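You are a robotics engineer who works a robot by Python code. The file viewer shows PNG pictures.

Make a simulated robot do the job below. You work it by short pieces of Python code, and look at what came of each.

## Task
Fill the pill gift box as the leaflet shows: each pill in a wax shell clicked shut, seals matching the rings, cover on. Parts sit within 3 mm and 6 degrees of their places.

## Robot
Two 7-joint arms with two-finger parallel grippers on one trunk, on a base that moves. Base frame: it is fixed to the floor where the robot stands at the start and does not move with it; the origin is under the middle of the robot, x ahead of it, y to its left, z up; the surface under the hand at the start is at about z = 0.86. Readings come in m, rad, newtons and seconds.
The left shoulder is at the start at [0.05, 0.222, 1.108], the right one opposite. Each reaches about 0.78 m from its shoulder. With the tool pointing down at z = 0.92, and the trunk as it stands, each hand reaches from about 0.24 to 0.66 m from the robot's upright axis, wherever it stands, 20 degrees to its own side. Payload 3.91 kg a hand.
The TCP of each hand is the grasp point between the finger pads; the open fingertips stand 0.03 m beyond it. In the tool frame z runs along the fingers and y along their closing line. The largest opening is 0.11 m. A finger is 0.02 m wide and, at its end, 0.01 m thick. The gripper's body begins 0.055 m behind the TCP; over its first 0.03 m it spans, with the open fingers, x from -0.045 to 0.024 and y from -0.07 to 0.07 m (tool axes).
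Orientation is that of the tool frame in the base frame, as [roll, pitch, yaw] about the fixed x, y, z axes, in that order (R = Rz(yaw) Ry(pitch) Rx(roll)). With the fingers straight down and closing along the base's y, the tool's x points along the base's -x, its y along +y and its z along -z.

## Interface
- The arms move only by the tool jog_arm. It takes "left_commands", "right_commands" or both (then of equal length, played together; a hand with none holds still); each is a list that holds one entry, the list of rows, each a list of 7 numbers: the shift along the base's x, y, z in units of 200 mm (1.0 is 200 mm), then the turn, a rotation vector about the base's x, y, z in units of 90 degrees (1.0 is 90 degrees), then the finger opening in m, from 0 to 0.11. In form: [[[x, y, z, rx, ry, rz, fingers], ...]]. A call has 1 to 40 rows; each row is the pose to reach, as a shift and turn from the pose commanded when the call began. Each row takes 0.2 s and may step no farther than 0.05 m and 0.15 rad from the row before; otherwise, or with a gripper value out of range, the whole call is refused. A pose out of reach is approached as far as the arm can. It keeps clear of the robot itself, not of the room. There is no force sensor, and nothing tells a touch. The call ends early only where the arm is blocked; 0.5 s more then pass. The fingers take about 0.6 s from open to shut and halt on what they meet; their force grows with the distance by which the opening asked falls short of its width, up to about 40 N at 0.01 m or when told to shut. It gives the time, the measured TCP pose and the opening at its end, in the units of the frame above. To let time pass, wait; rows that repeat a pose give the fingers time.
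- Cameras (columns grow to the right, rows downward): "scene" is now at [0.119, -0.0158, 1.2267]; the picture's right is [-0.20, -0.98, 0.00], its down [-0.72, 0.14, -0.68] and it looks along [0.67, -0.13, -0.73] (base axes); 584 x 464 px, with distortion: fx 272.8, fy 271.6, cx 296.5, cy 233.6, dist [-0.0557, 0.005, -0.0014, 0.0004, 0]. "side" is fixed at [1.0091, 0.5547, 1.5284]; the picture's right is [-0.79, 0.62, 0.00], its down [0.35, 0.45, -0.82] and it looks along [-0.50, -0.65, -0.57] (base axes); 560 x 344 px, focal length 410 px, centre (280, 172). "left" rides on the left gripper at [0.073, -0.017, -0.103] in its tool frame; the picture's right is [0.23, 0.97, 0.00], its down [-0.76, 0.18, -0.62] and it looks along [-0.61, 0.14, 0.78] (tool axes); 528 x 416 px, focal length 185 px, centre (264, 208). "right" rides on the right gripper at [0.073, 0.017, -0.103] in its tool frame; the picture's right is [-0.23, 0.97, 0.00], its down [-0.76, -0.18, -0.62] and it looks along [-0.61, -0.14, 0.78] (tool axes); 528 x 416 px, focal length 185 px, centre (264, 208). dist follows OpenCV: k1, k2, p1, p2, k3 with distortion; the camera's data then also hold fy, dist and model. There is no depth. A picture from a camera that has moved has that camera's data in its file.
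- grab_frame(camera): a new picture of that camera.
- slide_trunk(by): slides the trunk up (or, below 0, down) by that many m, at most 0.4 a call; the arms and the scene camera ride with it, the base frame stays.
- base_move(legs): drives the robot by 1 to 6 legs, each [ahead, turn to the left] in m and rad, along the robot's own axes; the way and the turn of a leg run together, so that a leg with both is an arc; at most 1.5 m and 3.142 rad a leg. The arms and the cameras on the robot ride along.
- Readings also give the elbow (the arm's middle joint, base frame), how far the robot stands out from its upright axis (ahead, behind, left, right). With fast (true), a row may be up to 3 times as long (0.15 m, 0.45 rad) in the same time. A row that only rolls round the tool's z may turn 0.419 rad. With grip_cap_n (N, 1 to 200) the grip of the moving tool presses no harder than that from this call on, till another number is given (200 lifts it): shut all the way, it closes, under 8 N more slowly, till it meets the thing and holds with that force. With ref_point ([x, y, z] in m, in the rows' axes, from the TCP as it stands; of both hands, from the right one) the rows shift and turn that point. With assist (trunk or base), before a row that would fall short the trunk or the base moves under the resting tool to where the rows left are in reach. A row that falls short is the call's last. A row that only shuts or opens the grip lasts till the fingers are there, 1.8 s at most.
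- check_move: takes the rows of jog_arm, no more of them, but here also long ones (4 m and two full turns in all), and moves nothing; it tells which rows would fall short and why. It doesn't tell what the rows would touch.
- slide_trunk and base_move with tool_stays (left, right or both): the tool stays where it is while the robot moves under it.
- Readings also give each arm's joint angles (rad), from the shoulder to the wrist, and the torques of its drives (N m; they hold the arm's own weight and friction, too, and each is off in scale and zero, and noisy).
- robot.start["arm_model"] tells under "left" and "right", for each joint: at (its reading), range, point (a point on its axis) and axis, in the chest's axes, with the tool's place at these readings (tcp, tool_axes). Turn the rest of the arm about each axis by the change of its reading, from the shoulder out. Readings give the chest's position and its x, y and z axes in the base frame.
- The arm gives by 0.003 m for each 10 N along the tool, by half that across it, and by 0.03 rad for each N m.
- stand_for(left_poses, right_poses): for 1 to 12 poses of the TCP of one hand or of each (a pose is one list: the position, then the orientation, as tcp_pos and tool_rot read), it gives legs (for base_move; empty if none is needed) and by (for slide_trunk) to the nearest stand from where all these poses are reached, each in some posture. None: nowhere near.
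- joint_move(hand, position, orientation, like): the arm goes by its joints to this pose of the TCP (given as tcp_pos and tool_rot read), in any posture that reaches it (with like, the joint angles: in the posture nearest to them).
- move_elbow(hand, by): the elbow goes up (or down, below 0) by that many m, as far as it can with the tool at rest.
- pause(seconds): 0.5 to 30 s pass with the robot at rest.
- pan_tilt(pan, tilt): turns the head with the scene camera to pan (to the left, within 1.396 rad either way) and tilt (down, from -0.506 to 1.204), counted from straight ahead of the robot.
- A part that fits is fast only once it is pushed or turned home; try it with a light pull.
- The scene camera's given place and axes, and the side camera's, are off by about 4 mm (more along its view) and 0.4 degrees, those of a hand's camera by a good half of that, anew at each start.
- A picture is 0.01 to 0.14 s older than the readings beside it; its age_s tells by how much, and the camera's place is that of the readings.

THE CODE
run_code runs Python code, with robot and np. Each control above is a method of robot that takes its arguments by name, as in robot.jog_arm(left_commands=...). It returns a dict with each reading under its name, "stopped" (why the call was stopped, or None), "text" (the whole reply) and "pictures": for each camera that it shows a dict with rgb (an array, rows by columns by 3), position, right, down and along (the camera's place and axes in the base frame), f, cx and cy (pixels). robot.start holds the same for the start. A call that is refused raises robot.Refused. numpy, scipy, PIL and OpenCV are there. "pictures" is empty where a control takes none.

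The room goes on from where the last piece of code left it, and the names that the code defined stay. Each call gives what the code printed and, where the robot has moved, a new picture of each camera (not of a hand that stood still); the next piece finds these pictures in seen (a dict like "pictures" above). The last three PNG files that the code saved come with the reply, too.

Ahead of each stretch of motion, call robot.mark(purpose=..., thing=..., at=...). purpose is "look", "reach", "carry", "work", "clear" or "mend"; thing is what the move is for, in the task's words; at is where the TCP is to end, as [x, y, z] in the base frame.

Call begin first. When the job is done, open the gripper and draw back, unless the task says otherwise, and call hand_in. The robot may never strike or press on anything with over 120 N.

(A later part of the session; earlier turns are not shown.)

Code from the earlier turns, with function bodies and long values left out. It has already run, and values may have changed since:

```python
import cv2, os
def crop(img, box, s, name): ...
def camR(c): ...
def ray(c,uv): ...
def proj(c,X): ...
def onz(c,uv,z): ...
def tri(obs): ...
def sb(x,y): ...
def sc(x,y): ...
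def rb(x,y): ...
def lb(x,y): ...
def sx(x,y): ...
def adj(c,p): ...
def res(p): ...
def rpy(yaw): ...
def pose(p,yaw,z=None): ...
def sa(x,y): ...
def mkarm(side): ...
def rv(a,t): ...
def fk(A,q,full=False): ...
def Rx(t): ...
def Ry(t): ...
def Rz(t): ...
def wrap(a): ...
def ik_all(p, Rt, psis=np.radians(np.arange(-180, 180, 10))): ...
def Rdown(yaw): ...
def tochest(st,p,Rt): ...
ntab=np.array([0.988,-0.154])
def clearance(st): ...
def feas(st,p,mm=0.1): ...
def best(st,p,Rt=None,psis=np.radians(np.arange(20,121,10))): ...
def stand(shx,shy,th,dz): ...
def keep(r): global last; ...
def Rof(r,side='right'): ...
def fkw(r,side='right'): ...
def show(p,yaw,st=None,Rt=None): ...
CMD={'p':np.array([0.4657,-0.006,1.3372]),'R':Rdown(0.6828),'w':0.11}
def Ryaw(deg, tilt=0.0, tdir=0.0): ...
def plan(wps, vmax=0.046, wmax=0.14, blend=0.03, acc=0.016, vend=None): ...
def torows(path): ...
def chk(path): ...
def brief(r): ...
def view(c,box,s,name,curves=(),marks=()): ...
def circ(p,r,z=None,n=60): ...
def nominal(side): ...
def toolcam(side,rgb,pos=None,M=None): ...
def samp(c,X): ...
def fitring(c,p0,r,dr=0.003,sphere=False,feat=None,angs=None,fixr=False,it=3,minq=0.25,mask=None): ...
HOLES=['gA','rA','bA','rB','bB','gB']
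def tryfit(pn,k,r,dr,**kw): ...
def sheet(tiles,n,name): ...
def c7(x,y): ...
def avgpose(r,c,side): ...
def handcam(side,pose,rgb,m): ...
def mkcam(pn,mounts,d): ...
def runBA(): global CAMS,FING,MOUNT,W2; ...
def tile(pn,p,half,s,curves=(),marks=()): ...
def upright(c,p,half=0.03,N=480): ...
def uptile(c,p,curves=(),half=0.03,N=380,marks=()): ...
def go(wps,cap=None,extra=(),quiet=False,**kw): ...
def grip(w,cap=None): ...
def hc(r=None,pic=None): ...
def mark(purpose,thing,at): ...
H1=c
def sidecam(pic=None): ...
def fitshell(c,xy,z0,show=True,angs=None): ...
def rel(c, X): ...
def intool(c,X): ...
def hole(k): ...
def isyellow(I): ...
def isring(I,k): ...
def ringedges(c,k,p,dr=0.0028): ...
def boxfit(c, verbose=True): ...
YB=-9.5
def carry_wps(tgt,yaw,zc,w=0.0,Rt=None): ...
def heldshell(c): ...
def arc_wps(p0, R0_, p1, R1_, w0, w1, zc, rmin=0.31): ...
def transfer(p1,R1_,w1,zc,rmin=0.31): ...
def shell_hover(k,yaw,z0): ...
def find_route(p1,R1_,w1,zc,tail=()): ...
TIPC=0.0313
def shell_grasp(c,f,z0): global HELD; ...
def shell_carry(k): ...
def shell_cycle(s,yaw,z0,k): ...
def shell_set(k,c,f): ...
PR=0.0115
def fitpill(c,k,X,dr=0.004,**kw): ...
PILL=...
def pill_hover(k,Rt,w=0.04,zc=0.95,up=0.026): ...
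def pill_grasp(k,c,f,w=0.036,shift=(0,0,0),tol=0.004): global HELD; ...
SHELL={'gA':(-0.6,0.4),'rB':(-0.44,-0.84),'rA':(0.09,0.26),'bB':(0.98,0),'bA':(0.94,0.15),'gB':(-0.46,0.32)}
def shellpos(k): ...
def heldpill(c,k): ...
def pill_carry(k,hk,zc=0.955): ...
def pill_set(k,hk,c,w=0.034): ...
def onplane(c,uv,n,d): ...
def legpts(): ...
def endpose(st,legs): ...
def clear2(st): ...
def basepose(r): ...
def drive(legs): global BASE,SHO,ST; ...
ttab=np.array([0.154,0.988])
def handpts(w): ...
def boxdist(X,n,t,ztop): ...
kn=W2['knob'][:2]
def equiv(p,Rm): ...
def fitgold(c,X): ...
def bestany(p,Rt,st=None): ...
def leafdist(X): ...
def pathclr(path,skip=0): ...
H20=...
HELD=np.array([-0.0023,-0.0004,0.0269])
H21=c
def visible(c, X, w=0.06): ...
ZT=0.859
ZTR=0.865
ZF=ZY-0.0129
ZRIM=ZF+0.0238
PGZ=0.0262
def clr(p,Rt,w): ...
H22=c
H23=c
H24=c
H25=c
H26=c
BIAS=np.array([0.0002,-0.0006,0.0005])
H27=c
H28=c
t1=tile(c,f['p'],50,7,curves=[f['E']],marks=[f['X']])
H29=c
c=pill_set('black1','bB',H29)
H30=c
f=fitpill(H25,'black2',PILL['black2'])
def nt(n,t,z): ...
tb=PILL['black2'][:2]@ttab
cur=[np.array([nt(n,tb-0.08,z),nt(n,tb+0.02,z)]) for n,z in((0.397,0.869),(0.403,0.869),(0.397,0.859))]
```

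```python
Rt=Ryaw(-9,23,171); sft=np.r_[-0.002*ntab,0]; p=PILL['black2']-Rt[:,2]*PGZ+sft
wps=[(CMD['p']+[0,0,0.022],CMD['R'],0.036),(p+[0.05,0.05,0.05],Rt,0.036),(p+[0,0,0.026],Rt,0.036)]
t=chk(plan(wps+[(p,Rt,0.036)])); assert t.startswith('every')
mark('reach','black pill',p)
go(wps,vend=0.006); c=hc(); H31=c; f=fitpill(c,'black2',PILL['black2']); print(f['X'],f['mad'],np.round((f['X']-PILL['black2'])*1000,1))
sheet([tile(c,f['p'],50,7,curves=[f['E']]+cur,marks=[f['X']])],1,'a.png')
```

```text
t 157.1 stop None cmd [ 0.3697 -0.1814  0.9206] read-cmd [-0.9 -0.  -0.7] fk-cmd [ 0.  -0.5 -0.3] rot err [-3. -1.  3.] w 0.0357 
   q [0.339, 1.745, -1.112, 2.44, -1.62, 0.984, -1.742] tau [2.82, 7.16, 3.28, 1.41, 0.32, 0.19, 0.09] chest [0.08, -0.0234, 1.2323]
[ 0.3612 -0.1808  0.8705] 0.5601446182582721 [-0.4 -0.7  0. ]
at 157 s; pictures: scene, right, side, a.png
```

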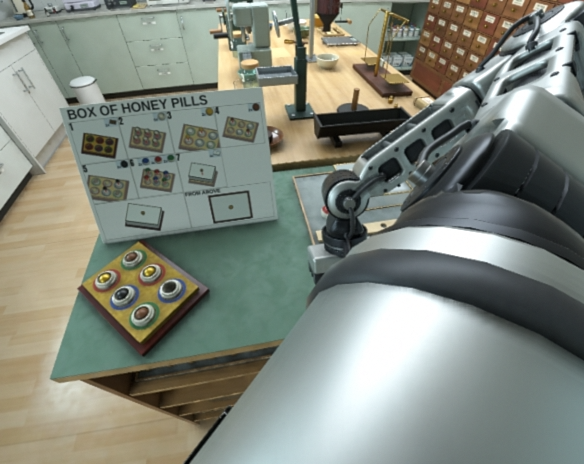

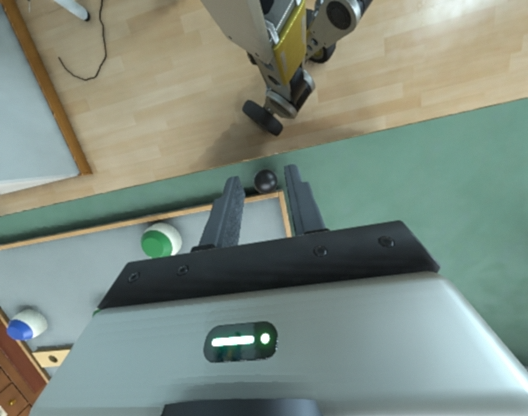

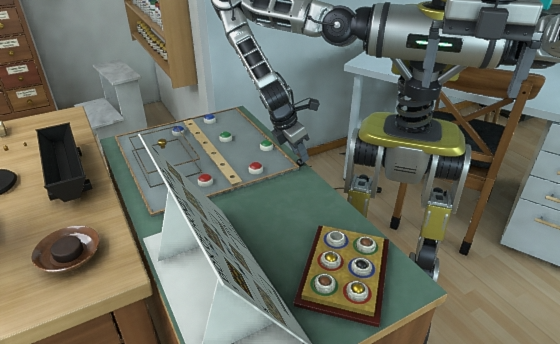

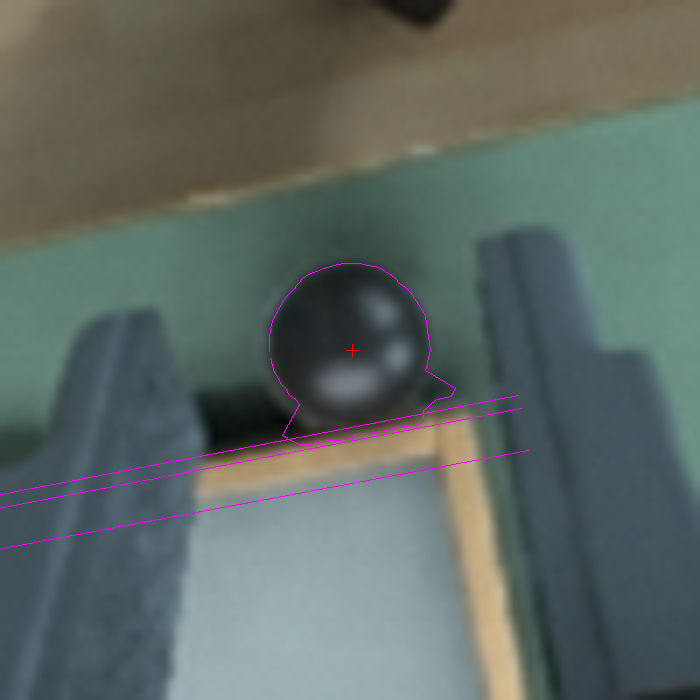

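```python
X=np.array([0.3614,-0.1808,ZT+PR]); p=X-Rt[:,2]*PGZ+sft+[0,0.0003,0.0003]
go([(p,Rt,0.036)],acc=0.01,vend=0.004)
c=hc(); f=fitpill(c,'black2',X,dr=0.003); t=intool(c,f['X']); print('before grip',np.round(t*1000,1),f['mad']); t0=tile(c,f['p'],50,5,curves=[f['E']],marks=[f['X']])
assert abs(t[1])<0.0025 and abs(t[0])<0.0045
r=grip(0.0,cap=10); assert 0.019<r['right_width']<0.025
c=hc(); f=fitpill(c,'black2',f['X'],dr=0.003); HELD=intool(c,f['X']); HELD[1]=-0.0003; print(np.round(HELD*1000,1),f['mad']); t1=tile(c,f['p'],50,5,curves=[f['E']],marks=[f['X']])
s=shellpos('bA'); Rb=Ryaw(YB); off=Rb@HELD; tgt=np.r_[s[:2]-off[:2]-BIAS[:2],ZRIM+HELD[2]+PR+0.004]
wps=[(CMD['p']+[0,0,0.026],Rt,0),(CMD['p']+[0.05,0.05,0.05],Rt,0),(np.r_[tgt[:2],0.952],Rb,0),(tgt,Rb,0)]
t=chk(plan(wps)); assert t.startswith('every'),t
mark('carry','black pill',np.r_[tgt[:2],ZRIM+TIPC+0.0015])
go(wps,vend=0.004); c=boxfit(hc()); H32=c; f=heldpill(c,'black2'); print(np.round((s-f['X'])*1000,2))
sheet([t0,t1,tile(c,f['p'],50,5,curves=[f['E'],circ(s,0.0135)],marks=[f['X']])],3,'a.png')
```

```text
t 158.0 stop None cmd [ 0.3695 -0.1818  0.8949] read-cmd [0.2 0.1 0.9] fk-cmd [ 0.2 -0.9 -0.3] rot err [-3. -1.  3.] w 0.0357 
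   q [0.3, 1.674, -1.141, 2.379, -1.689, 0.96, -1.735] tau [2.73, 7.88, 2.93, 1.83, 0.25, 0.05, 0.06] chest [0.08, -0.0234, 1.2323]
before grip [-1.6  0.4 25.9] 0.2874314859802086
t 159.4 stop None cmd [ 0.3695 -0.1818  0.8949] read-cmd [ 0.2 -0.   0.9] fk-cmd [ 0.9 -1.6 -0.3] rot err [-3. -1.  1.] w 0.0226 
   q [0.3, 1.676, -1.141, 2.379, -1.691, 0.96, -1.733] tau [2.85, 7.41, 3.01, 1.72, 0.34, 0.1, 0.01] chest [0.08, -0.0234, 1.2323]
[-1.6 -0.3 25.9] 0.43270037738977857
t 161.9 stop None cmd [0.5084 0.116  0.9368] read-cmd [-0.6  0.8 -0.1] fk-cmd [-0.8 -0.4 -0.2] rot err [ 1. -0. -2.] w 0.0226 
   q [0.937, 0.552, -1.096, 1.751, -2.08, 1.752, -1.347] tau [11.63, 0.75, 5.41, 2.16, -0.01, -0.06, 0.01] chest [0.0799, -0.0234, 1.2323]
boxfit d [-0.01 -0.03  0.34  0.48 -0.38  1.44 -0.23 -0.11 -0.28] n {'gA': 50, 'rA': 37, 'bA': 52, 'rB': 65, 'bB': 72, 'gB': 90} mad 0.068 pose-cmd [-0.88  0.23  0.29]
held now [-0.6  0.1 25.9] 0.23
[  1.91  -1.45 -15.79]
at 162 s; pictures: scene, right, side, a.png
```

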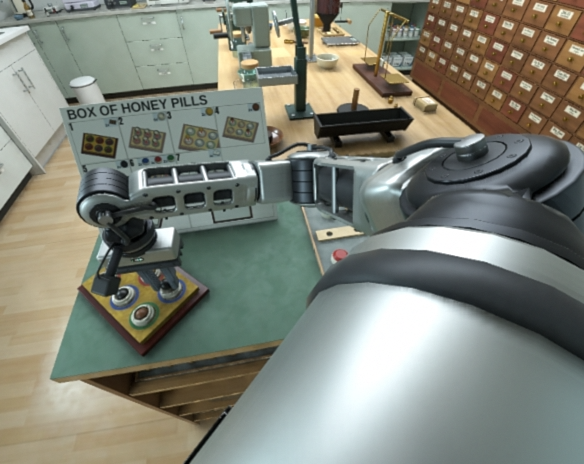

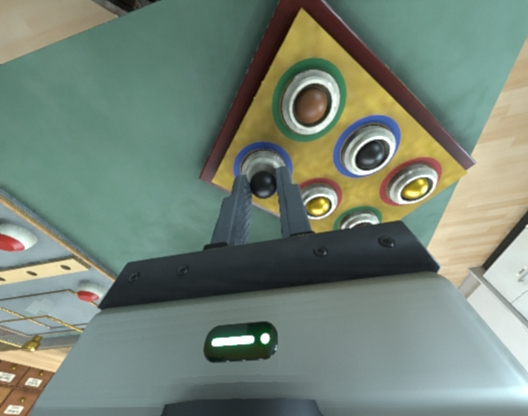

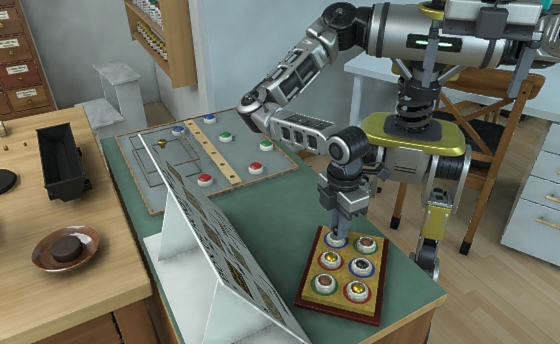

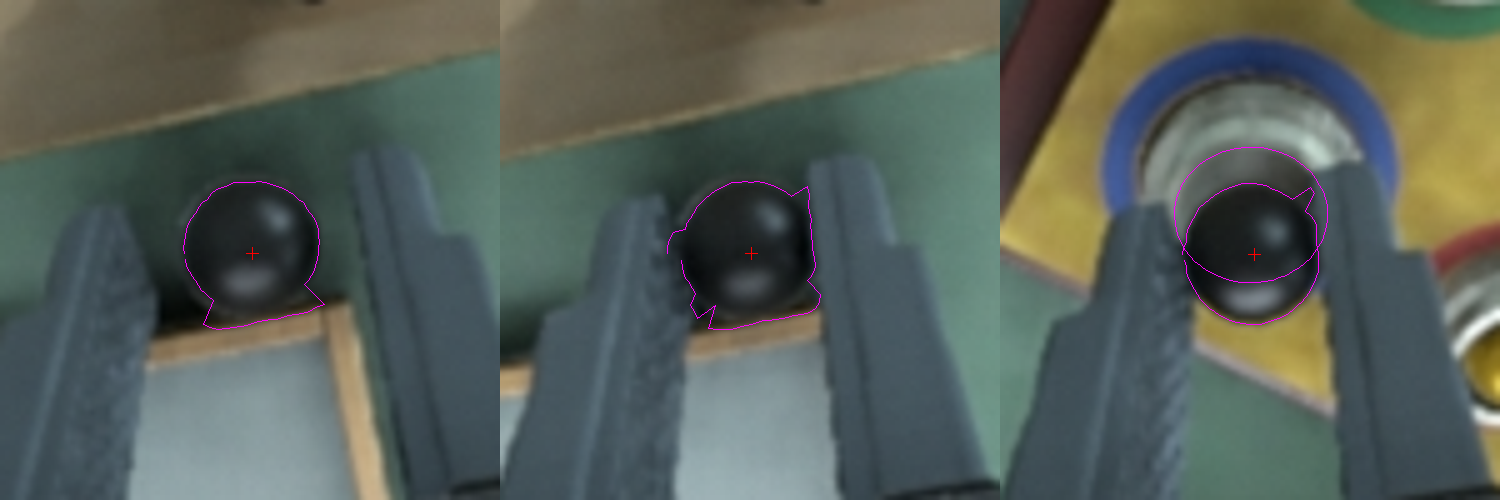

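```python
HELD[0]=-0.0008
c=pill_set('black2','bA',H32); H33=c; os.replace('a.png','b.png')
def chroma(I,col):
    r_,g_,b_=I[...,0],I[...,1],I[...,2]
    return {'r':r_-g_,'g':g_-r_,'b':b_-r_}[col]
CFE={'r':(-0.6,1,0),'g':(1,-0.6,0),'b':(1,0,-0.6)}
CPP=[(0,0.0203),(0.008,0.0203),(0.0158,0.0183),(0.021,0.0122)]
views={'red2':[H22,H28,CAMS['H15'],CAMS['H2']],'green2':[CAMS['H9'],H25,CAMS['R2'],CAMS['H15']],'red1':[CAMS['H12'],CAMS['H16']],'green1':[CAMS['H12'],H25]}
tl=[]
for k,cs in views.items():
    ob=[]
    for cc in cs:
        az=np.degrees(np.arctan2(*(cc['position']-W2[k])[[1,0]]))
        f=fitring(cc,np.r_[W2[k][:2],ZTR+0.0158],0.0183,dr=0.004,feat=CFE[k[0]],angs=az+np.arange(-105,106,4),it=4)
        if f: print(k,f['p'],round(f['r'],5),round(f['mad'],2),'el',int(np.degrees(np.arctan2(cc['position'][2]-0.88,np.linalg.norm((cc['position']-W2[k])[:2]))))); ob.append((cc,f['uv']))
    X,e=tri(ob); print(k,'->',X,X[2]-ZTR,e)
    for cc in cs: tl.append(uptile(cc,np.r_[X[:2],ZTR+0.012],[circ(X,r_,ZTR+z) for z,r_ in CPP]))
sheet(tl,4,'a.png')
```

```text
boxfit d [-0.53  0.09 -0.02  1.74 -0.43  0.41 -0.21 -0.1  -0.27] n {'gA': 43, 'rA': 36, 'bA': 58, 'rB': 64, 'bB': 72, 'gB': 90} mad 0.058 pose-cmd [ 0.38 -1.21  0.53]
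err [ 0.3 -0.7  0.1]
t 163.4 stop None cmd [0.5093 0.1157 0.9277] read-cmd [-0.  -0.4 -0. ] fk-cmd [ 0.4 -1.8  0.3] rot err [ 3. -0. -2.] w 0.0334 
   q [0.925, 0.559, -1.105, 1.742, -2.093, 1.728, -1.36] tau [11.94, -0.17, 5.16, 1.9, 0.03, 0.03, 0.04] chest [0.0799, -0.0234, 1.2323]
red2 [ 0.4783 -0.234   0.8808] 0.01701 0.05 el 72
red2 [ 0.4785 -0.2312  0.8808] 0.01715 0.04 el 44
red2 [ 0.4799 -0.2325  0.8808] 0.01664 0.12 el 54
red2 [ 0.4781 -0.2312  0.8808] 0.01709 0.08 el 33
red2 -> [ 0.4788 -0.2338  0.8786] 0.013612038458979403 [array([ 0.3, -0.2]), array([-0. ,  0.5]), array([0.1, 0.1]), array([ 0.2, -0.2])]
green2 [ 0.3832 -0.312   0.8808] 0.01729 0.04 el 78
green2 [ 0.3835 -0.3098  0.8808] 0.01715 0.1 el 38
green2 [ 0.3836 -0.3093  0.8808] 0.01706 0.09 el 34
green2 [ 0.3845 -0.3111  0.8808] 0.01784 0.43 el 38
green2 -> [ 0.3835 -0.3121  0.8792] 0.014163179477838295 [array([ 0. , -0.1]), array([-0.1,  0.1]), array([-0.4, -0. ]), array([ 0. , -0.2])]
red1 [ 0.6178 -0.2716  0.8808] 0.01736 0.07 el 51
red1 [ 0.619  -0.2692  0.8808] 0.01686 0.06 el 68
red1 -> [ 0.619  -0.2704  0.8785] 0.013531109814948428 [array([ 0.2, -0.9]), array([0.4, 0. ])]
green1 [ 0.4546 -0.4305  0.8808] 0.01716 0.04 el 52
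green1 [ 0.4536 -0.4287  0.8808] 0.017 0.1 el 25
green1 -> [ 0.4541 -0.4313  0.8795] 0.014533067997655302 [array([ 0., -0.]), array([-0.,  0.])]
at 163 s; pictures: scene, right, side, b.png, a.png
```

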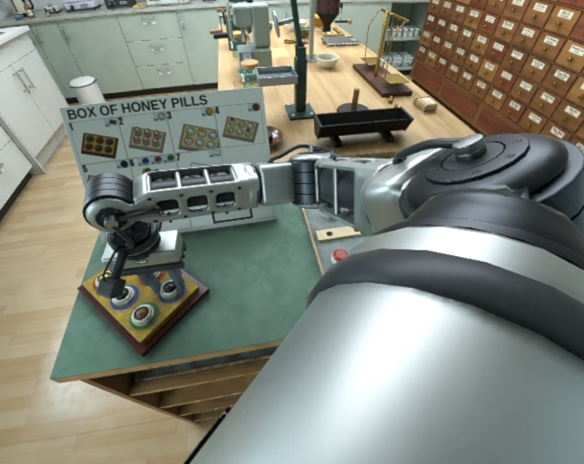

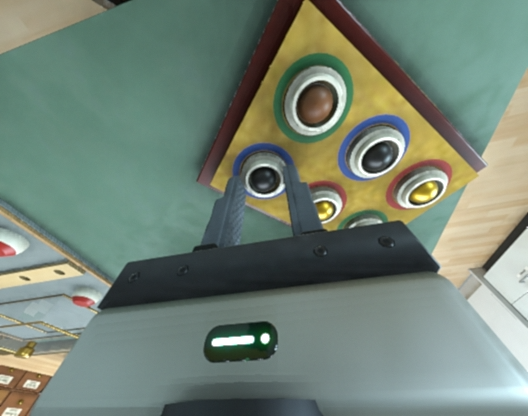

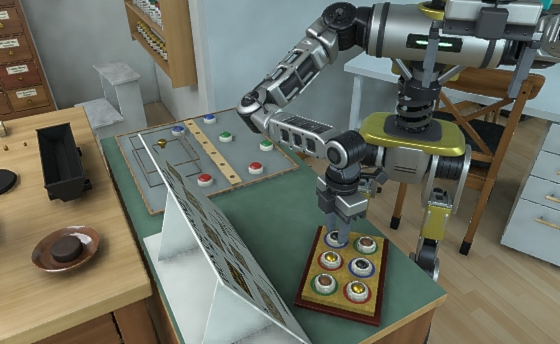

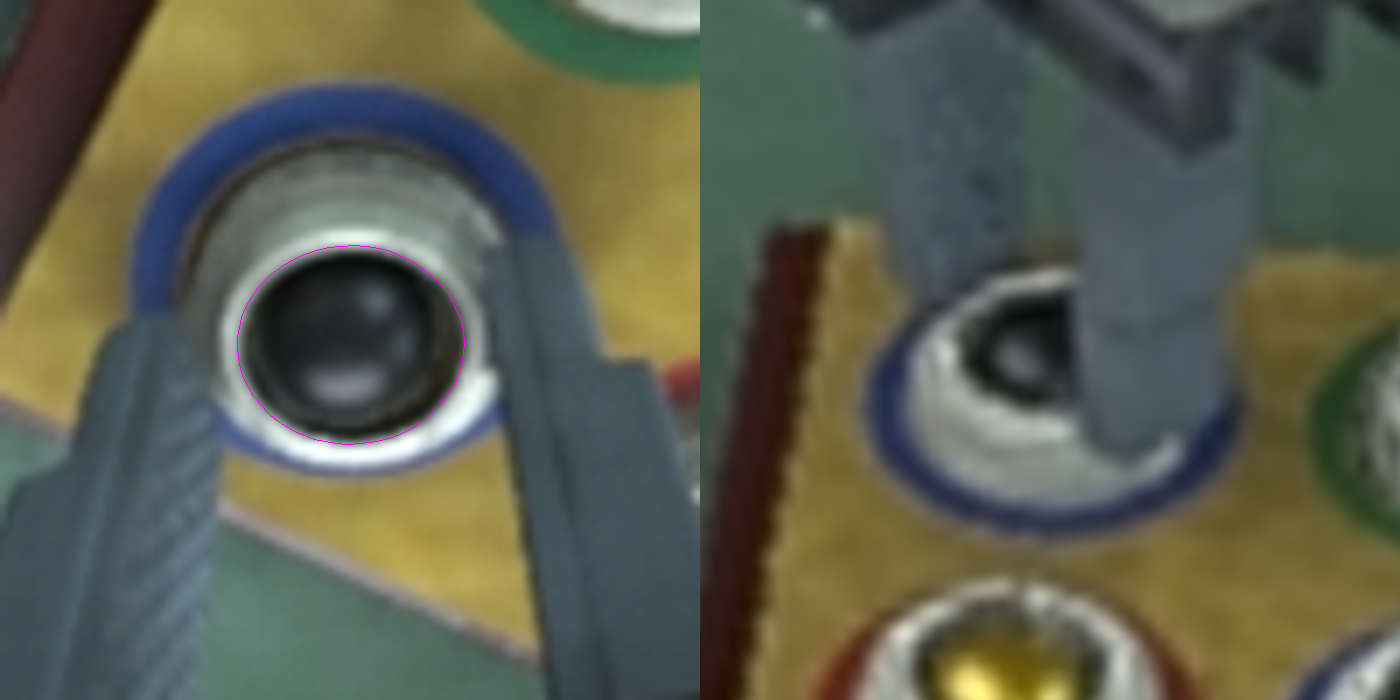

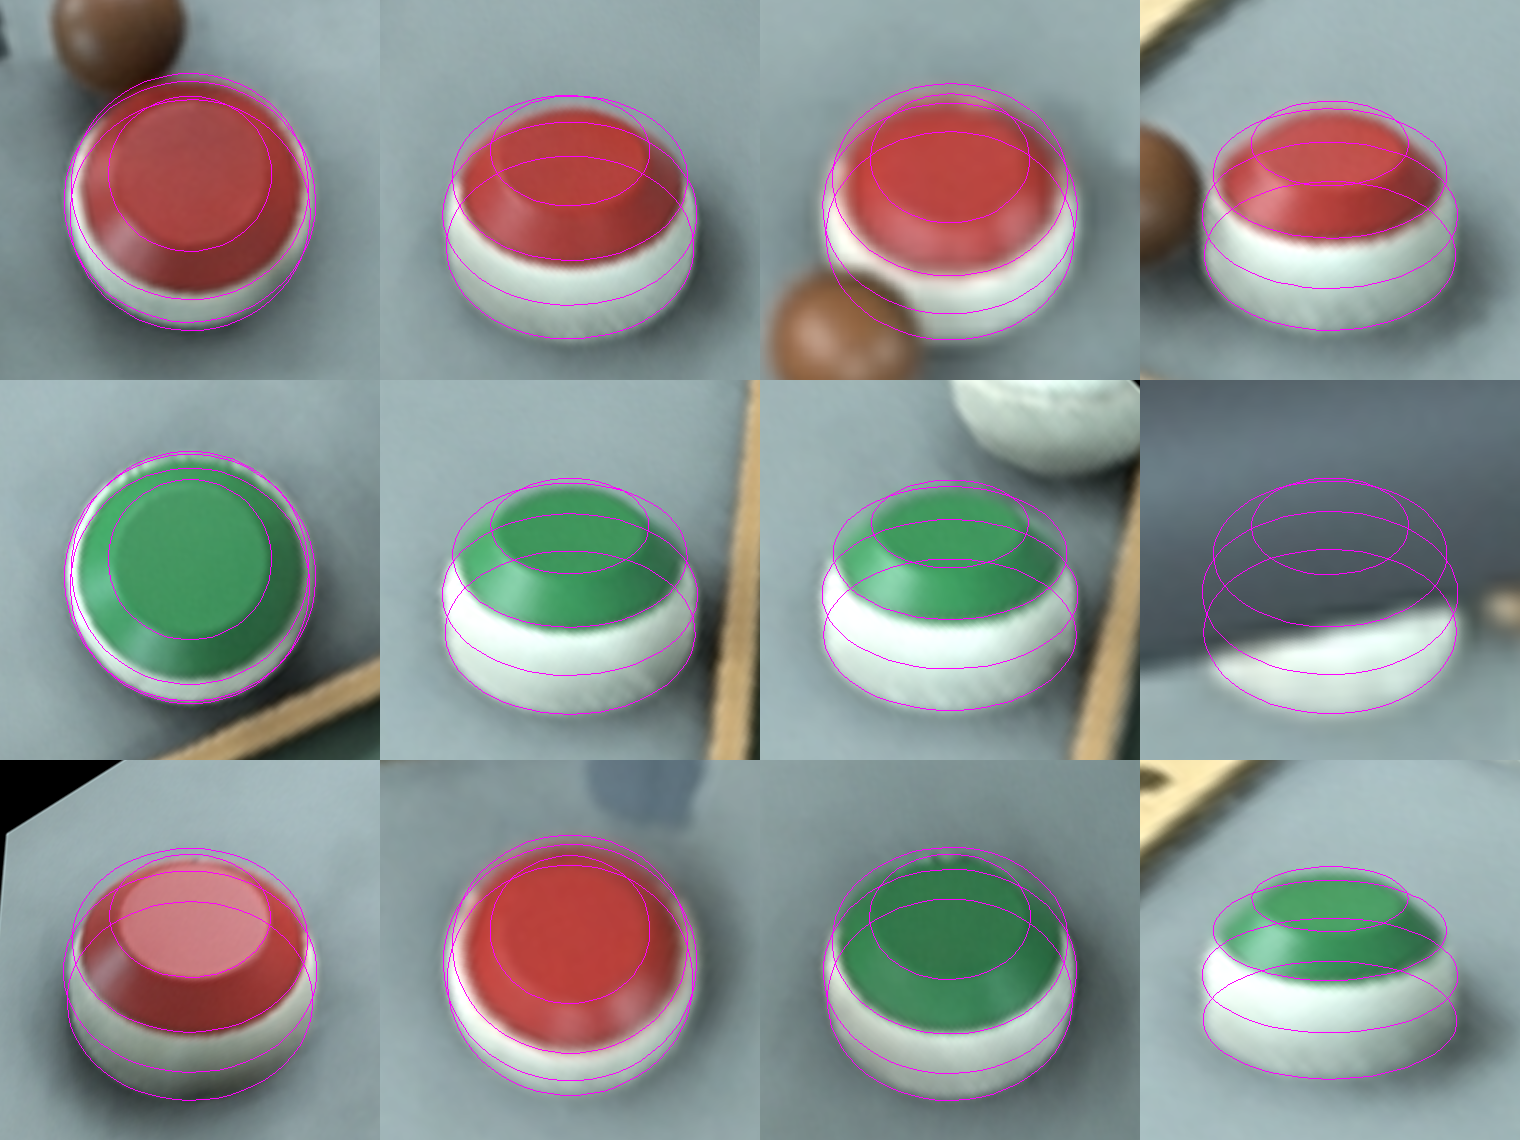

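```python
def refit(cc):
    c2=handcam('right',cc['pose'],cc['rgb'],MOUNT['right']); c2['pose']=cc['pose']; return boxfit(c2,False)
BV=[refit(x) for x in (H20,H21)]+[H23,H24,H26,H27,H29,H30,H32,H33]
def rimfit(cc,k,z=None):
    X=shellpos(k); 
    if z: X[2]=z
    return fitring(cc,X,0.0133,dr=0.0018,feat=(0.3,0.5,1),it=3)
for k in HOLES:
    ob=[]
    for i,cc in enumerate(BV):
        X=shellpos(k)
        if not all(visible(cc,X+0.008*np.array([a,b,0]),0.03) for a,b in((1,0),(-1,0),(0,1),(0,-1))): continue
        if np.linalg.norm(intool(cc,X)[:2])<0.02: continue
        f=rimfit(cc,k)
        if f and f['mad']<0.16 and f['n']>55: ob.append((cc,f['uv'])); print('   ',k,i,np.round((f['p']-hole(k))[:2]*1000,2),round(f['r'],5),round(f['mad'],2))
    if len(ob)>1:
        X,e=tri(ob); print(k,np.round((X-np.r_[hole(k)[:2],ZRIM])*1000,2),np.abs(e).max())
SHP=[(0.0175,0.0202),(0.0175,0.016),(0.0238,0.0156),(0.0238,0.0135)]
sheet([uptile(cc,shellpos(k)-[0,0,0.005],[circ(shellpos(k),r_,ZF+z) for z,r_ in SHP] if j else [],N=500) for j in(0,1) for cc,k in((H33,'rB'),(H30,'bA'),(BV[1],'gB'))],3,'a.png')
```

```text
gA 0 [-0.79  0.16] 0.01343 0.04
    gA 1 [-0.69  0.13] 0.01347 0.05
gA [-2.32  0.85  2.75] 0.0
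    rA 2 [-0.23  0.23] 0.01344 0.08
    rA 3 [-0.25  0.17] 0.01348 0.06
rA [-0.41  0.78  1.22] 0.0
    bA 0 [ 0.32 -0.17] 0.01335 0.15
    bA 1 [ 0.28 -0.19] 0.01339 0.13
    bA 2 [ 0.27 -0.34] 0.01359 0.07
    bA 3 [ 0.22 -0.44] 0.01362 0.08
    bA 7 [ 0.81 -0.41] 0.01323 0.14
bA [0.44 0.35 0.84] 0.2
    rB 0 [-0.51 -0.52] 0.01353 0.05
    rB 1 [-0.52 -0.49] 0.01354 0.05
    rB 2 [-0.56 -0.49] 0.01347 0.05
    rB 3 [-0.55 -0.5 ] 0.01351 0.04
    rB 8 [-0.22 -0.17] 0.01324 0.09
    rB 9 [-0.16 -0.13] 0.0133 0.09
rB [-0.7  -0.55  0.54] 0.1
    bB 0 [ 0.52 -0.02] 0.01359 0.04
    bB 1 [ 0.52 -0.01] 0.01362 0.04
    bB 2 [0.52 0.04] 0.01364 0.03
    bB 3 [0.52 0.05] 0.01366 0.04
    bB 8 [1.1  0.48] 0.01327 0.1
    bB 9 [1.08 0.48] 0.01333 0.11
bB [0.58 0.12 0.8 ] 0.1
    gB 0 [-1.24  0.21] 0.01357 0.05
    gB 1 [-1.28  0.16] 0.01361 0.05
    gB 6 [-0.77  0.13] 0.0134 0.07
    gB 7 [-0.78  0.1 ] 0.01344 0.08
    gB 8 [-0.67  0.62] 0.01347 0.05
    gB 9 [-0.68  0.69] 0.01348 0.05
gB [-0.9   0.52  0.84] 0.0
at 163 s; pictures: a.png
```

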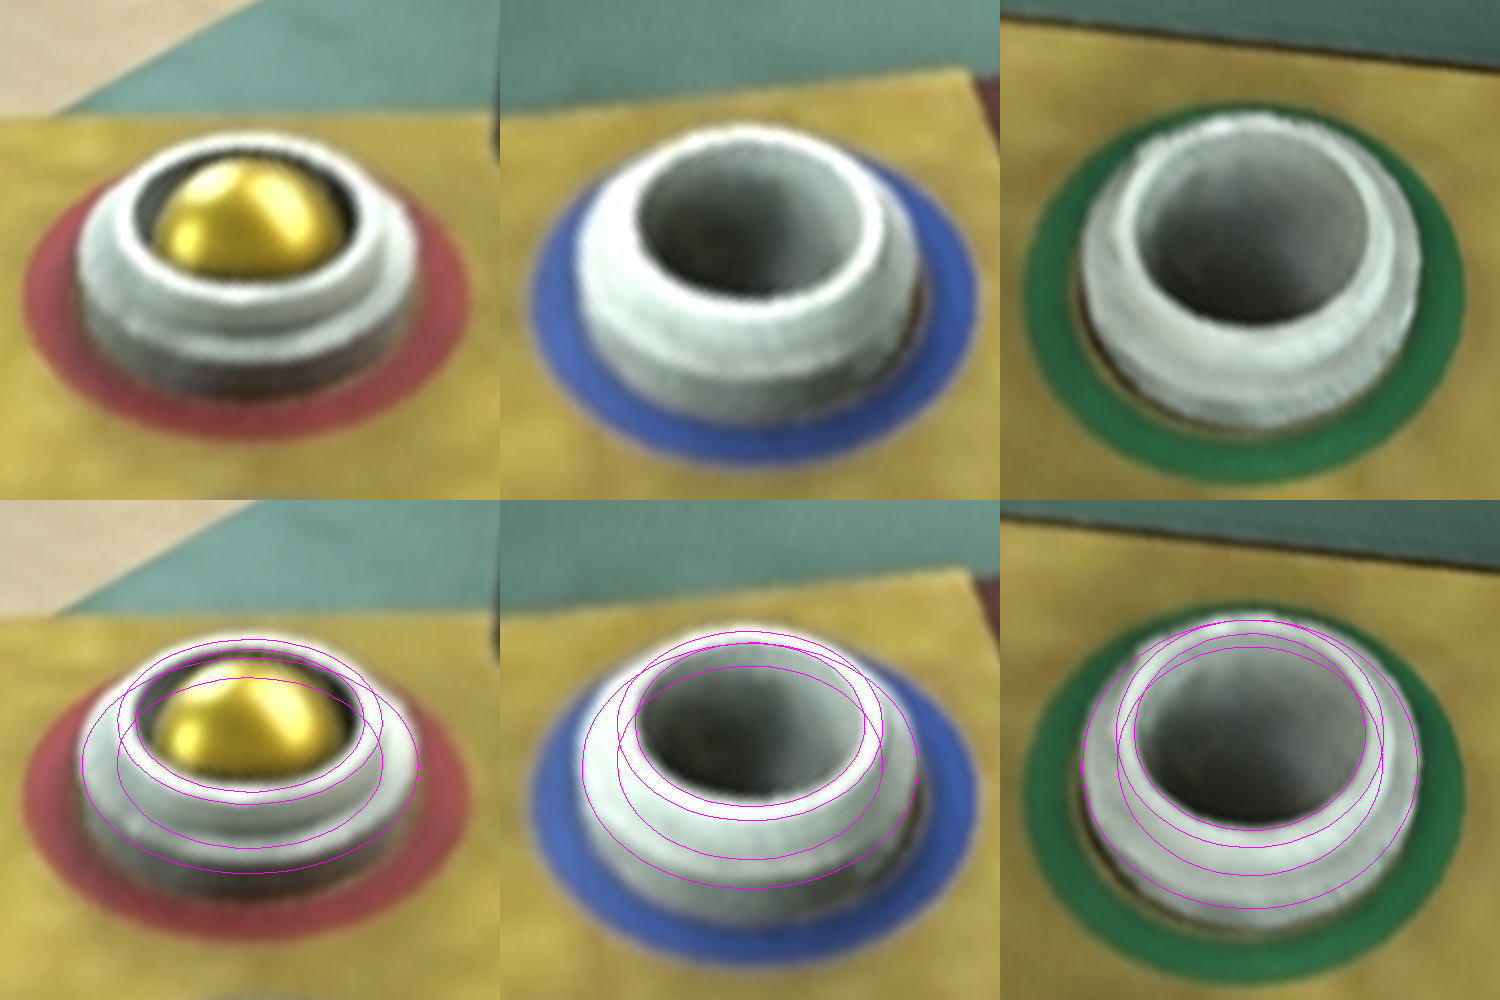

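```python
ZRIM=ZF+0.02455
for k in HOLES:
    ps=[]
    for i,cc in enumerate(BV):
        X=shellpos(k)
        if not all(visible(cc,X+0.008*np.array([a,b,0]),0.03) for a,b in((1,0),(-1,0),(0,1),(0,-1))): 
            if not(i in(1,3,5,7,9) and np.linalg.norm(intool(cc,X)[:2])<0.02): continue
        if np.linalg.norm(intool(cc,X)[:2])<0.02 and i in(0,2,4,6,8): continue
        f=rimfit(cc,k)
        if f and f['mad']<0.16 and f['n']>55: ps.append((f['p']-hole(k))[:2]*1000)
    SHELL[k]=tuple(np.median(ps,0)); print(k,np.round(SHELL[k],2),np.round(np.std(ps,0),2),len(ps))
CZ,CR=0.0139,0.0172
CAP={'red2':(0.4788,-0.2338),'green2':(0.3835,-0.3121),'red1':(0.619,-0.2704),'green1':(0.4541,-0.4313),'blue1':tuple(W2['blue1'][:2]),'blue2':tuple(W2['blue2'][:2])}
CNAME={'r':'red seal cap','g':'green seal cap','b':'blue seal cap'}
def fitcap(c,k,X,dr=0.004):
    az=np.degrees(np.arctan2(*(c['position']-X)[[1,0]]))
    return fitring(c,X,CR,dr=dr,feat=CFE[k[0]],angs=az+np.arange(-110,111,3),it=4)
CGZ=TIPC+0.0022
def cap_hover(k,yaw,zc=0.952,up=0.027):
    X=np.r_[CAP[k],ZTR+CZ]; p=np.r_[CAP[k],ZTR+CGZ]; Rt=Ryaw(yaw)
    wps=find_route(p+[0,0,up],Rt,0.058,zc,[(p,Rt,0.056)]); print(pathclr(plan(wps+[(p,Rt,0.056)])))
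    assert min(pathclr(plan(wps)).values())>5
    mark('reach',CNAME[k[0]],p)
    go(wps,vend=0.006); c=hc(); f=fitcap(c,k,X); print(k,'at',f['p'],'r',round(f['r'],5),'mad',round(f['mad'],2),'vs map',np.round((f['p']-X)[:2]*1000,1))
    return c,f
for k,yaw in (('blue2',-80),('blue1',-70),('blue1',-99),('red1',-40),('green1',-65),('red2',-30),('green2',-55)):
    p=np.r_[CAP[k],ZTR+CGZ]; wps=transfer(p+[0,0,0.027],Ryaw(yaw),0.058,0.952)+[(p,Ryaw(yaw),0.056)]
    print(k,yaw,chk(plan(wps))[:150],pathclr(plan(wps)))
```

```text
gA [-1.15  0.33] [0.03 0.01] 3
rA [-0.36  0.57] [0.02 0.03] 3
bA [0.43 0.26] [0.04 0.11] 7
rB [-0.75 -0.62] [0.1  0.03] 6
bB [0.59 0.11] [0.02 0.03] 7
gB [-0.88  0.51] [0.03 0.04] 7
blue2 -80 every row is in reach {'cover': 46.5, 'table': 8.2, 'knob': 99.3, 'leaf': 79.6}
blue1 -70 every row is in reach {'cover': 0.9, 'table': 8.2, 'knob': 45.3, 'leaf': 74.1}
blue1 -99 every row is in reach {'cover': 7.2, 'table': 8.2, 'knob': 44.1, 'leaf': 69.5}
red1 -40 every row is in reach {'cover': 2.1, 'table': 8.2, 'knob': 76.2, 'leaf': 48.8}
green1 -65 every row is in reach {'cover': 56.7, 'table': 8.2, 'knob': 110.2, 'leaf': 79.0}
red2 -30 every row is in reach {'cover': 94.0, 'table': 8.2, 'knob': 174.0, 'leaf': 82.1}
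green2 -55 every row is in reach {'cover': 68.7, 'table': 8.2, 'knob': 157.1, 'leaf': 93.2}
at 163 s; pictures: scene, side
```

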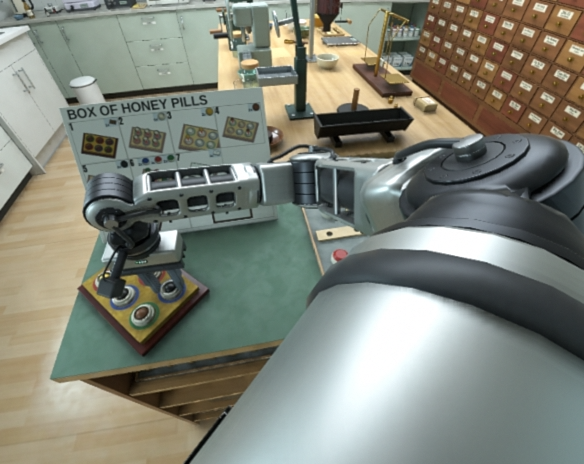

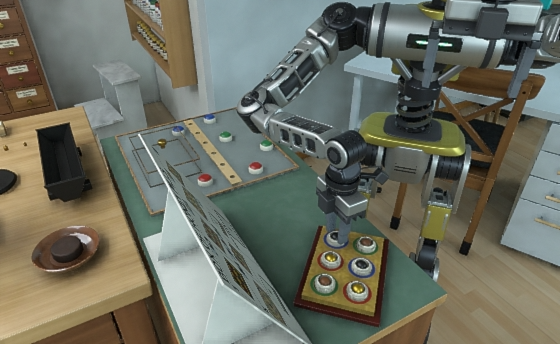

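```python
def clr(p,Rt,w):
    X=p+handpts(w)@Rt.T
    d=dict(cover=boxdist(X,(0.643,0.790),(-0.429,-0.216),0.9135),knob=boxdist(X,(kn@ntab-0.013,kn@ntab+0.013),(kn@ttab-0.013,kn@ttab+0.013),0.937),
           strip=boxdist(X,(0.566,0.599),(-0.52,-0.128),0.8705),
           rim=min(boxdist(X,(0.397,0.403),(-0.536,-0.108),0.869),boxdist(X,(0.397,0.82),(-0.536,-0.528),0.869),boxdist(X,(0.397,0.82),(-0.115,-0.108),0.869)))
    return {k:round(1000*float(v),1) for k,v in d.items()}
cur=[np.array([nt(n,-0.52,0.8703),nt(n,-0.128,0.8703)]) for n in(0.566,0.599)]+[np.array([nt(0.397,t,0.868),nt(0.82,t,0.868)]) for t in(-0.536,-0.528,-0.115,-0.108)]
view(CAMS['R0'],(120,85,340,235),6,'a.png',curves=cur+[circ(CAP[k],0.0202,ZTR) for k in CAP])
for k in CAP:
    p=np.r_[CAP[k],ZTR+CGZ]; print(k,[(y,min(clr(p,Ryaw(y),0.056).values())) for y in range(-170,11,15)])
c,f=cap_hover('blue2',-80); H34=c
sheet([tile(c,f['p'],50,7,curves=[f['E']],marks=[f['p']])],1,'b.png')
```

```text
red2 [(-170, 3.1), (-155, 5.1), (-140, 9.7), (-125, 16.5), (-110, 17.7), (-95, 18.4), (-80, 17.8), (-65, 12.8), (-50, 7.1), (-35, 3.7), (-20, 3.0), (-5, 3.7), (10, 3.1)]
green2 [(-170, 2.2), (-155, -1.8), (-140, -1.8), (-125, -1.8), (-110, -1.8), (-95, -1.8), (-80, -1.8), (-65, -1.8), (-50, -1.8), (-35, -1.8), (-20, 6.8), (-5, 11.4), (10, 2.2)]
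red1 [(-170, -2.3), (-155, 0.1), (-140, 5.5), (-125, 13.6), (-110, 15.0), (-95, 15.6), (-80, 15.0), (-65, 17.1), (-50, 9.4), (-35, -1.2), (-20, -2.3), (-5, -1.3), (10, -2.3)]
green1 [(-170, 29.2), (-155, 21.5), (-140, 15.7), (-125, 12.4), (-110, 11.7), (-95, 12.3), (-80, 11.7), (-65, 13.8), (-50, 18.4), (-35, 25.2), (-20, 33.8), (-5, 38.4), (10, 29.2)]
blue1 [(-170, 9.1), (-155, 3.6), (-140, -2.2), (-125, -3.3), (-110, -3.3), (-95, -3.3), (-80, -3.3), (-65, -3.3), (-50, -8.5), (-35, -7.1), (-20, -8.6), (-5, 1.2), (10, 9.1)]
blue2 [(-170, -1.8), (-155, -0.9), (-140, 3.7), (-125, 10.5), (-110, 10.9), (-95, 11.5), (-80, 10.9), (-65, 6.8), (-50, 1.0), (-35, -1.8), (-20, -1.8), (-5, -1.8), (10, -1.8)]
{'cover': 46.5, 'knob': 99.3, 'strip': 10.9, 'rim': 14.5, 'leaf': 79.6}
t 168.4 stop None cmd [ 0.434  -0.5654  0.9255] read-cmd [ 0.4  0.3 -0.9] fk-cmd [-0.1 -1.1 -0.4] rot err [-2.  0.  2.] w 0.0579 
   q [0.946, 2.248, -2.018, 1.55, -0.953, 0.717, -2.225] tau [-4.54, 7.28, 3.29, -3.31, 0.0, 0.08, 0.02] chest [0.0796, -0.0232, 1.2309]
blue2 at [ 0.4332 -0.5667  0.8789] r 0.01716 mad 0.05 vs map [-0.9 -1.3]
at 168 s; pictures: scene, right, side, a.png, b.png
```

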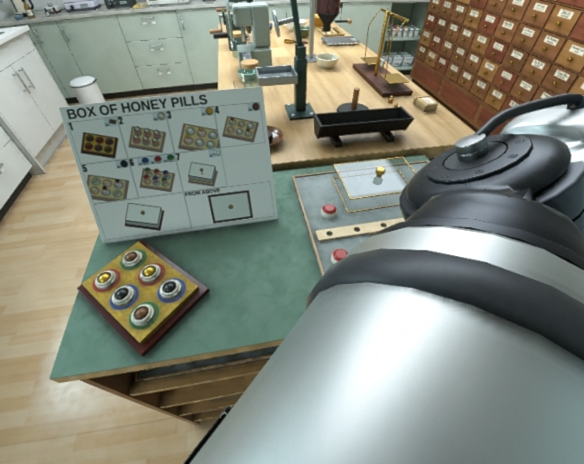

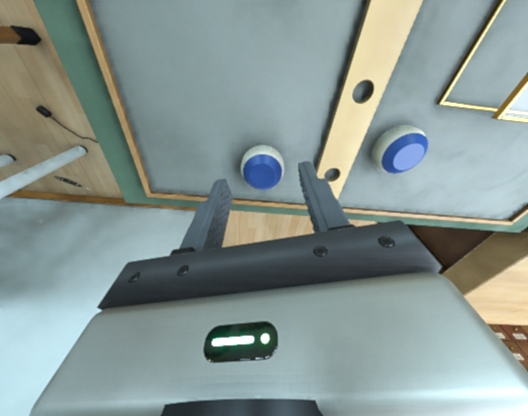

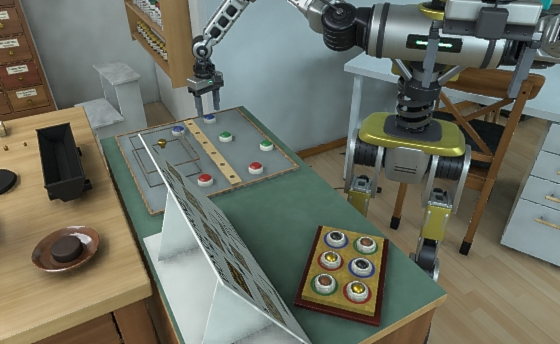

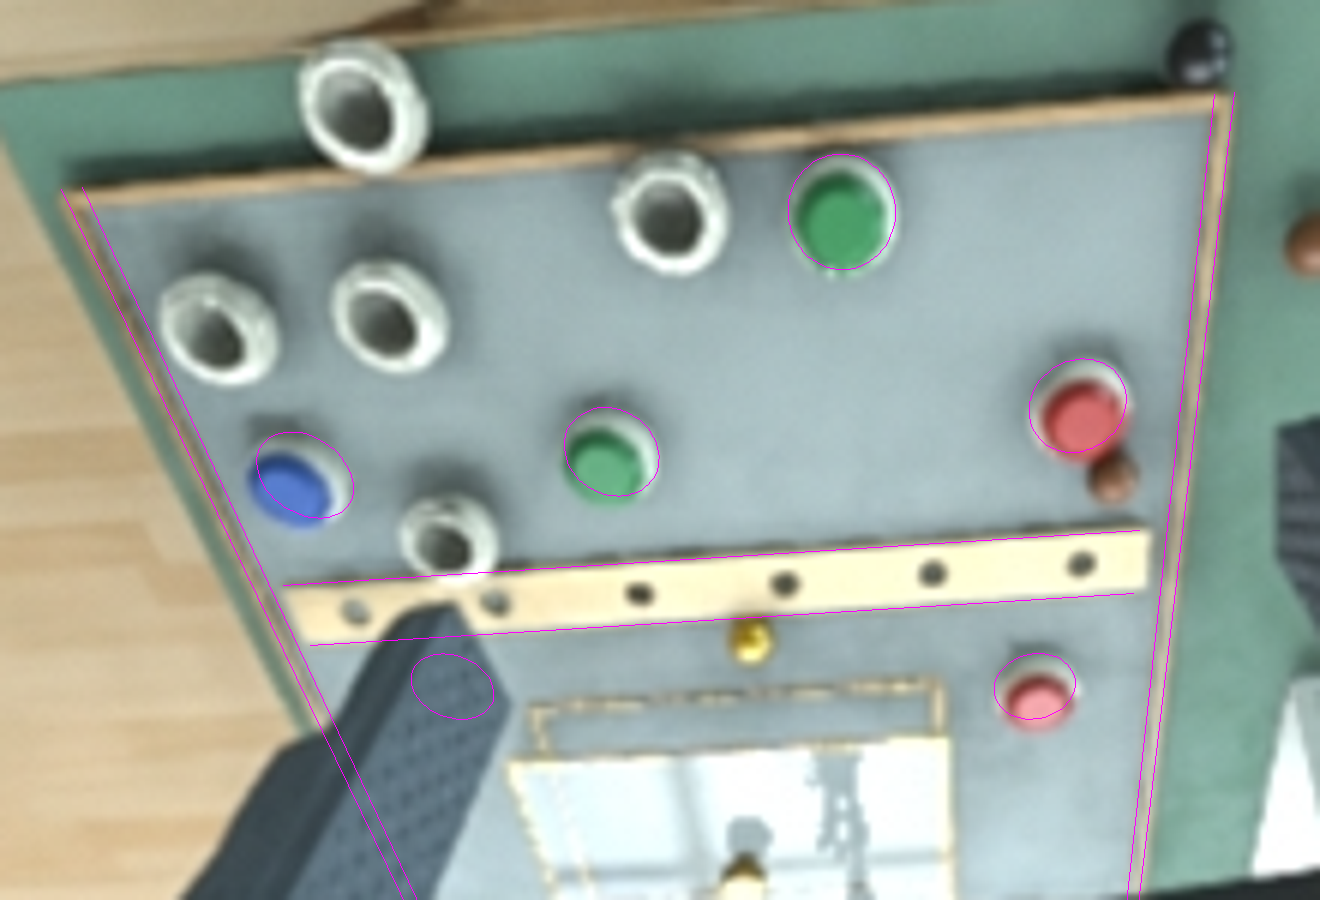

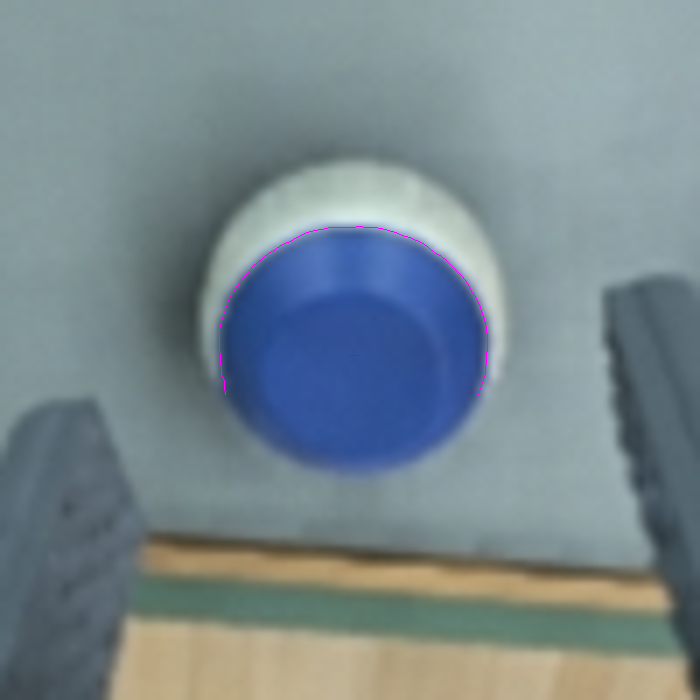

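```python
f_=fitcap(H34,'blue1',np.r_[CAP['blue1'],ZTR+CZ]); print('blue1',f_['p'],f_['r'],f_['mad'])
if f_['mad']<0.15: CAP['blue1']=tuple(f_['p'][:2])
def cap_grasp(k,c,f,w=0.054):
    global HELD
    X=0.5*(f['p']+np.r_[rel(c,f['p'])[:2],f['p'][2]]); p=np.r_[X[:2],ZTR+CGZ]
    go([(p,CMD['R'],w)],acc=0.01,vend=0.004,quiet=True)
    c=hc(); f=fitcap(c,k,f['p']); t=intool(c,f['p']); print('before grip',np.round(t*1000,1),round(f['r'],5),round(f['mad'],2),'err',np.round((c['pose'][0]-CMD['p'])*1000,1))
    assert f['mad']<0.2 and np.abs(t[:2]).max()<0.003,'cap not centred'
    r=grip(0.0,cap=30); assert 0.036<r['right_width']<0.042
    c=hc(); f=fitcap(c,k,f['p']); HELD=intool(c,f['p']); print('held',np.round(HELD*1000,2),round(f['r'],5),round(f['mad'],2))
    return c,f
def heldcap(c,k):
    X=c['pose'][0]+c['pose'][1]@HELD; f=fitcap(c,k,X,dr=0.003); print('held now',np.round(intool(c,f['p'])*1000,2),round(f['r'],5),round(f['mad'],2)); return f
def cap_carry(k,hk,zc=0.96,yaw=None):
    s=shellpos(hk); Rt=Ryaw(YB if yaw is None else yaw); off=Rt@HELD
    tgt=np.r_[s[:2]-off[:2]-BIAS[:2],ZRIM+CZ+HELD[2]+0.005]
    wps=find_route(tgt,Rt,0.0,zc,[(tgt-[0,0,0.016],Rt,0.0)]); print(pathclr(plan(wps)))
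    mark('carry',CNAME[k[0]],tgt-[0,0,0.011])
    go(wps,vend=0.003); c=boxfit(hc()); f=heldcap(c,k); print('cap bottom to lip',np.round((s-f['p']+[0,0,CZ])*1000,2))
    return c,f
c,f=cap_grasp('blue2',c,f); t1=tile(c,f['p'],50,7,curves=[f['E']],marks=[f['p']]); HG=c
c,f=cap_carry('blue2','bB'); H35=c
sheet([t1,tile(c,f['p'],50,7,curves=[f['E'],circ(shellpos('bB'),0.0202,ZF+0.0185)],marks=[f['p']])],2,'a.png')
```

```text
blue1 [ 0.5525 -0.5559  0.8789] 0.017388328442583888 0.03969154323275707
before grip [ 0.5  0.9 19.4] 0.01737 0.04 err [-0.5 -1.2 -0.2]
t 170.3 stop None cmd [ 0.433  -0.5664  0.8985] read-cmd [-1.1 -0.1 -0.5] fk-cmd [-0.3 -1.6 -0.8] rot err [-2.  0.  2.] w 0.0396 
   q [1.005, 2.189, -2.112, 1.504, -0.944, 0.665, -2.239] tau [-4.51, 6.37, 3.16, -3.01, 0.01, 0.06, 0.07] chest [0.0796, -0.0232, 1.2309]
held [ 0.33 -0.23 19.3 ] 0.01742 0.05
{'cover': 53.1, 'knob': 105.5, 'strip': 30.0, 'rim': 23.2, 'leaf': 81.9}
t 175.0 stop None cmd [0.5253 0.205  0.9343] read-cmd [-0.5  2.6  0.3] fk-cmd [-0.8  2.   0.4] rot err [ 6. -1.  1.] w 0.0396 
   q [1.093, 0.283, -1.194, 1.339, -2.073, 1.667, -1.429] tau [14.27, -0.94, 5.23, 2.12, -0.02, -0.05, 0.03] chest [0.0799, -0.0218, 1.2326]
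boxfit d [-0.15 -0.93  0.57  0.45  0.34  0.34 -0.24 -0.11 -0.28] n {'gA': 38, 'rA': 29, 'bA': 67, 'rB': 50, 'bB': 45, 'gB': 90} mad 0.053 pose-cmd [-0.7   0.91  0.94]
held now [ 0.39 -0.24 19.3 ] 0.01746 0.05
cap bottom to lip [ 0.94 -1.61 -5.94]
at 175 s; pictures: scene, right, side, a.png
```

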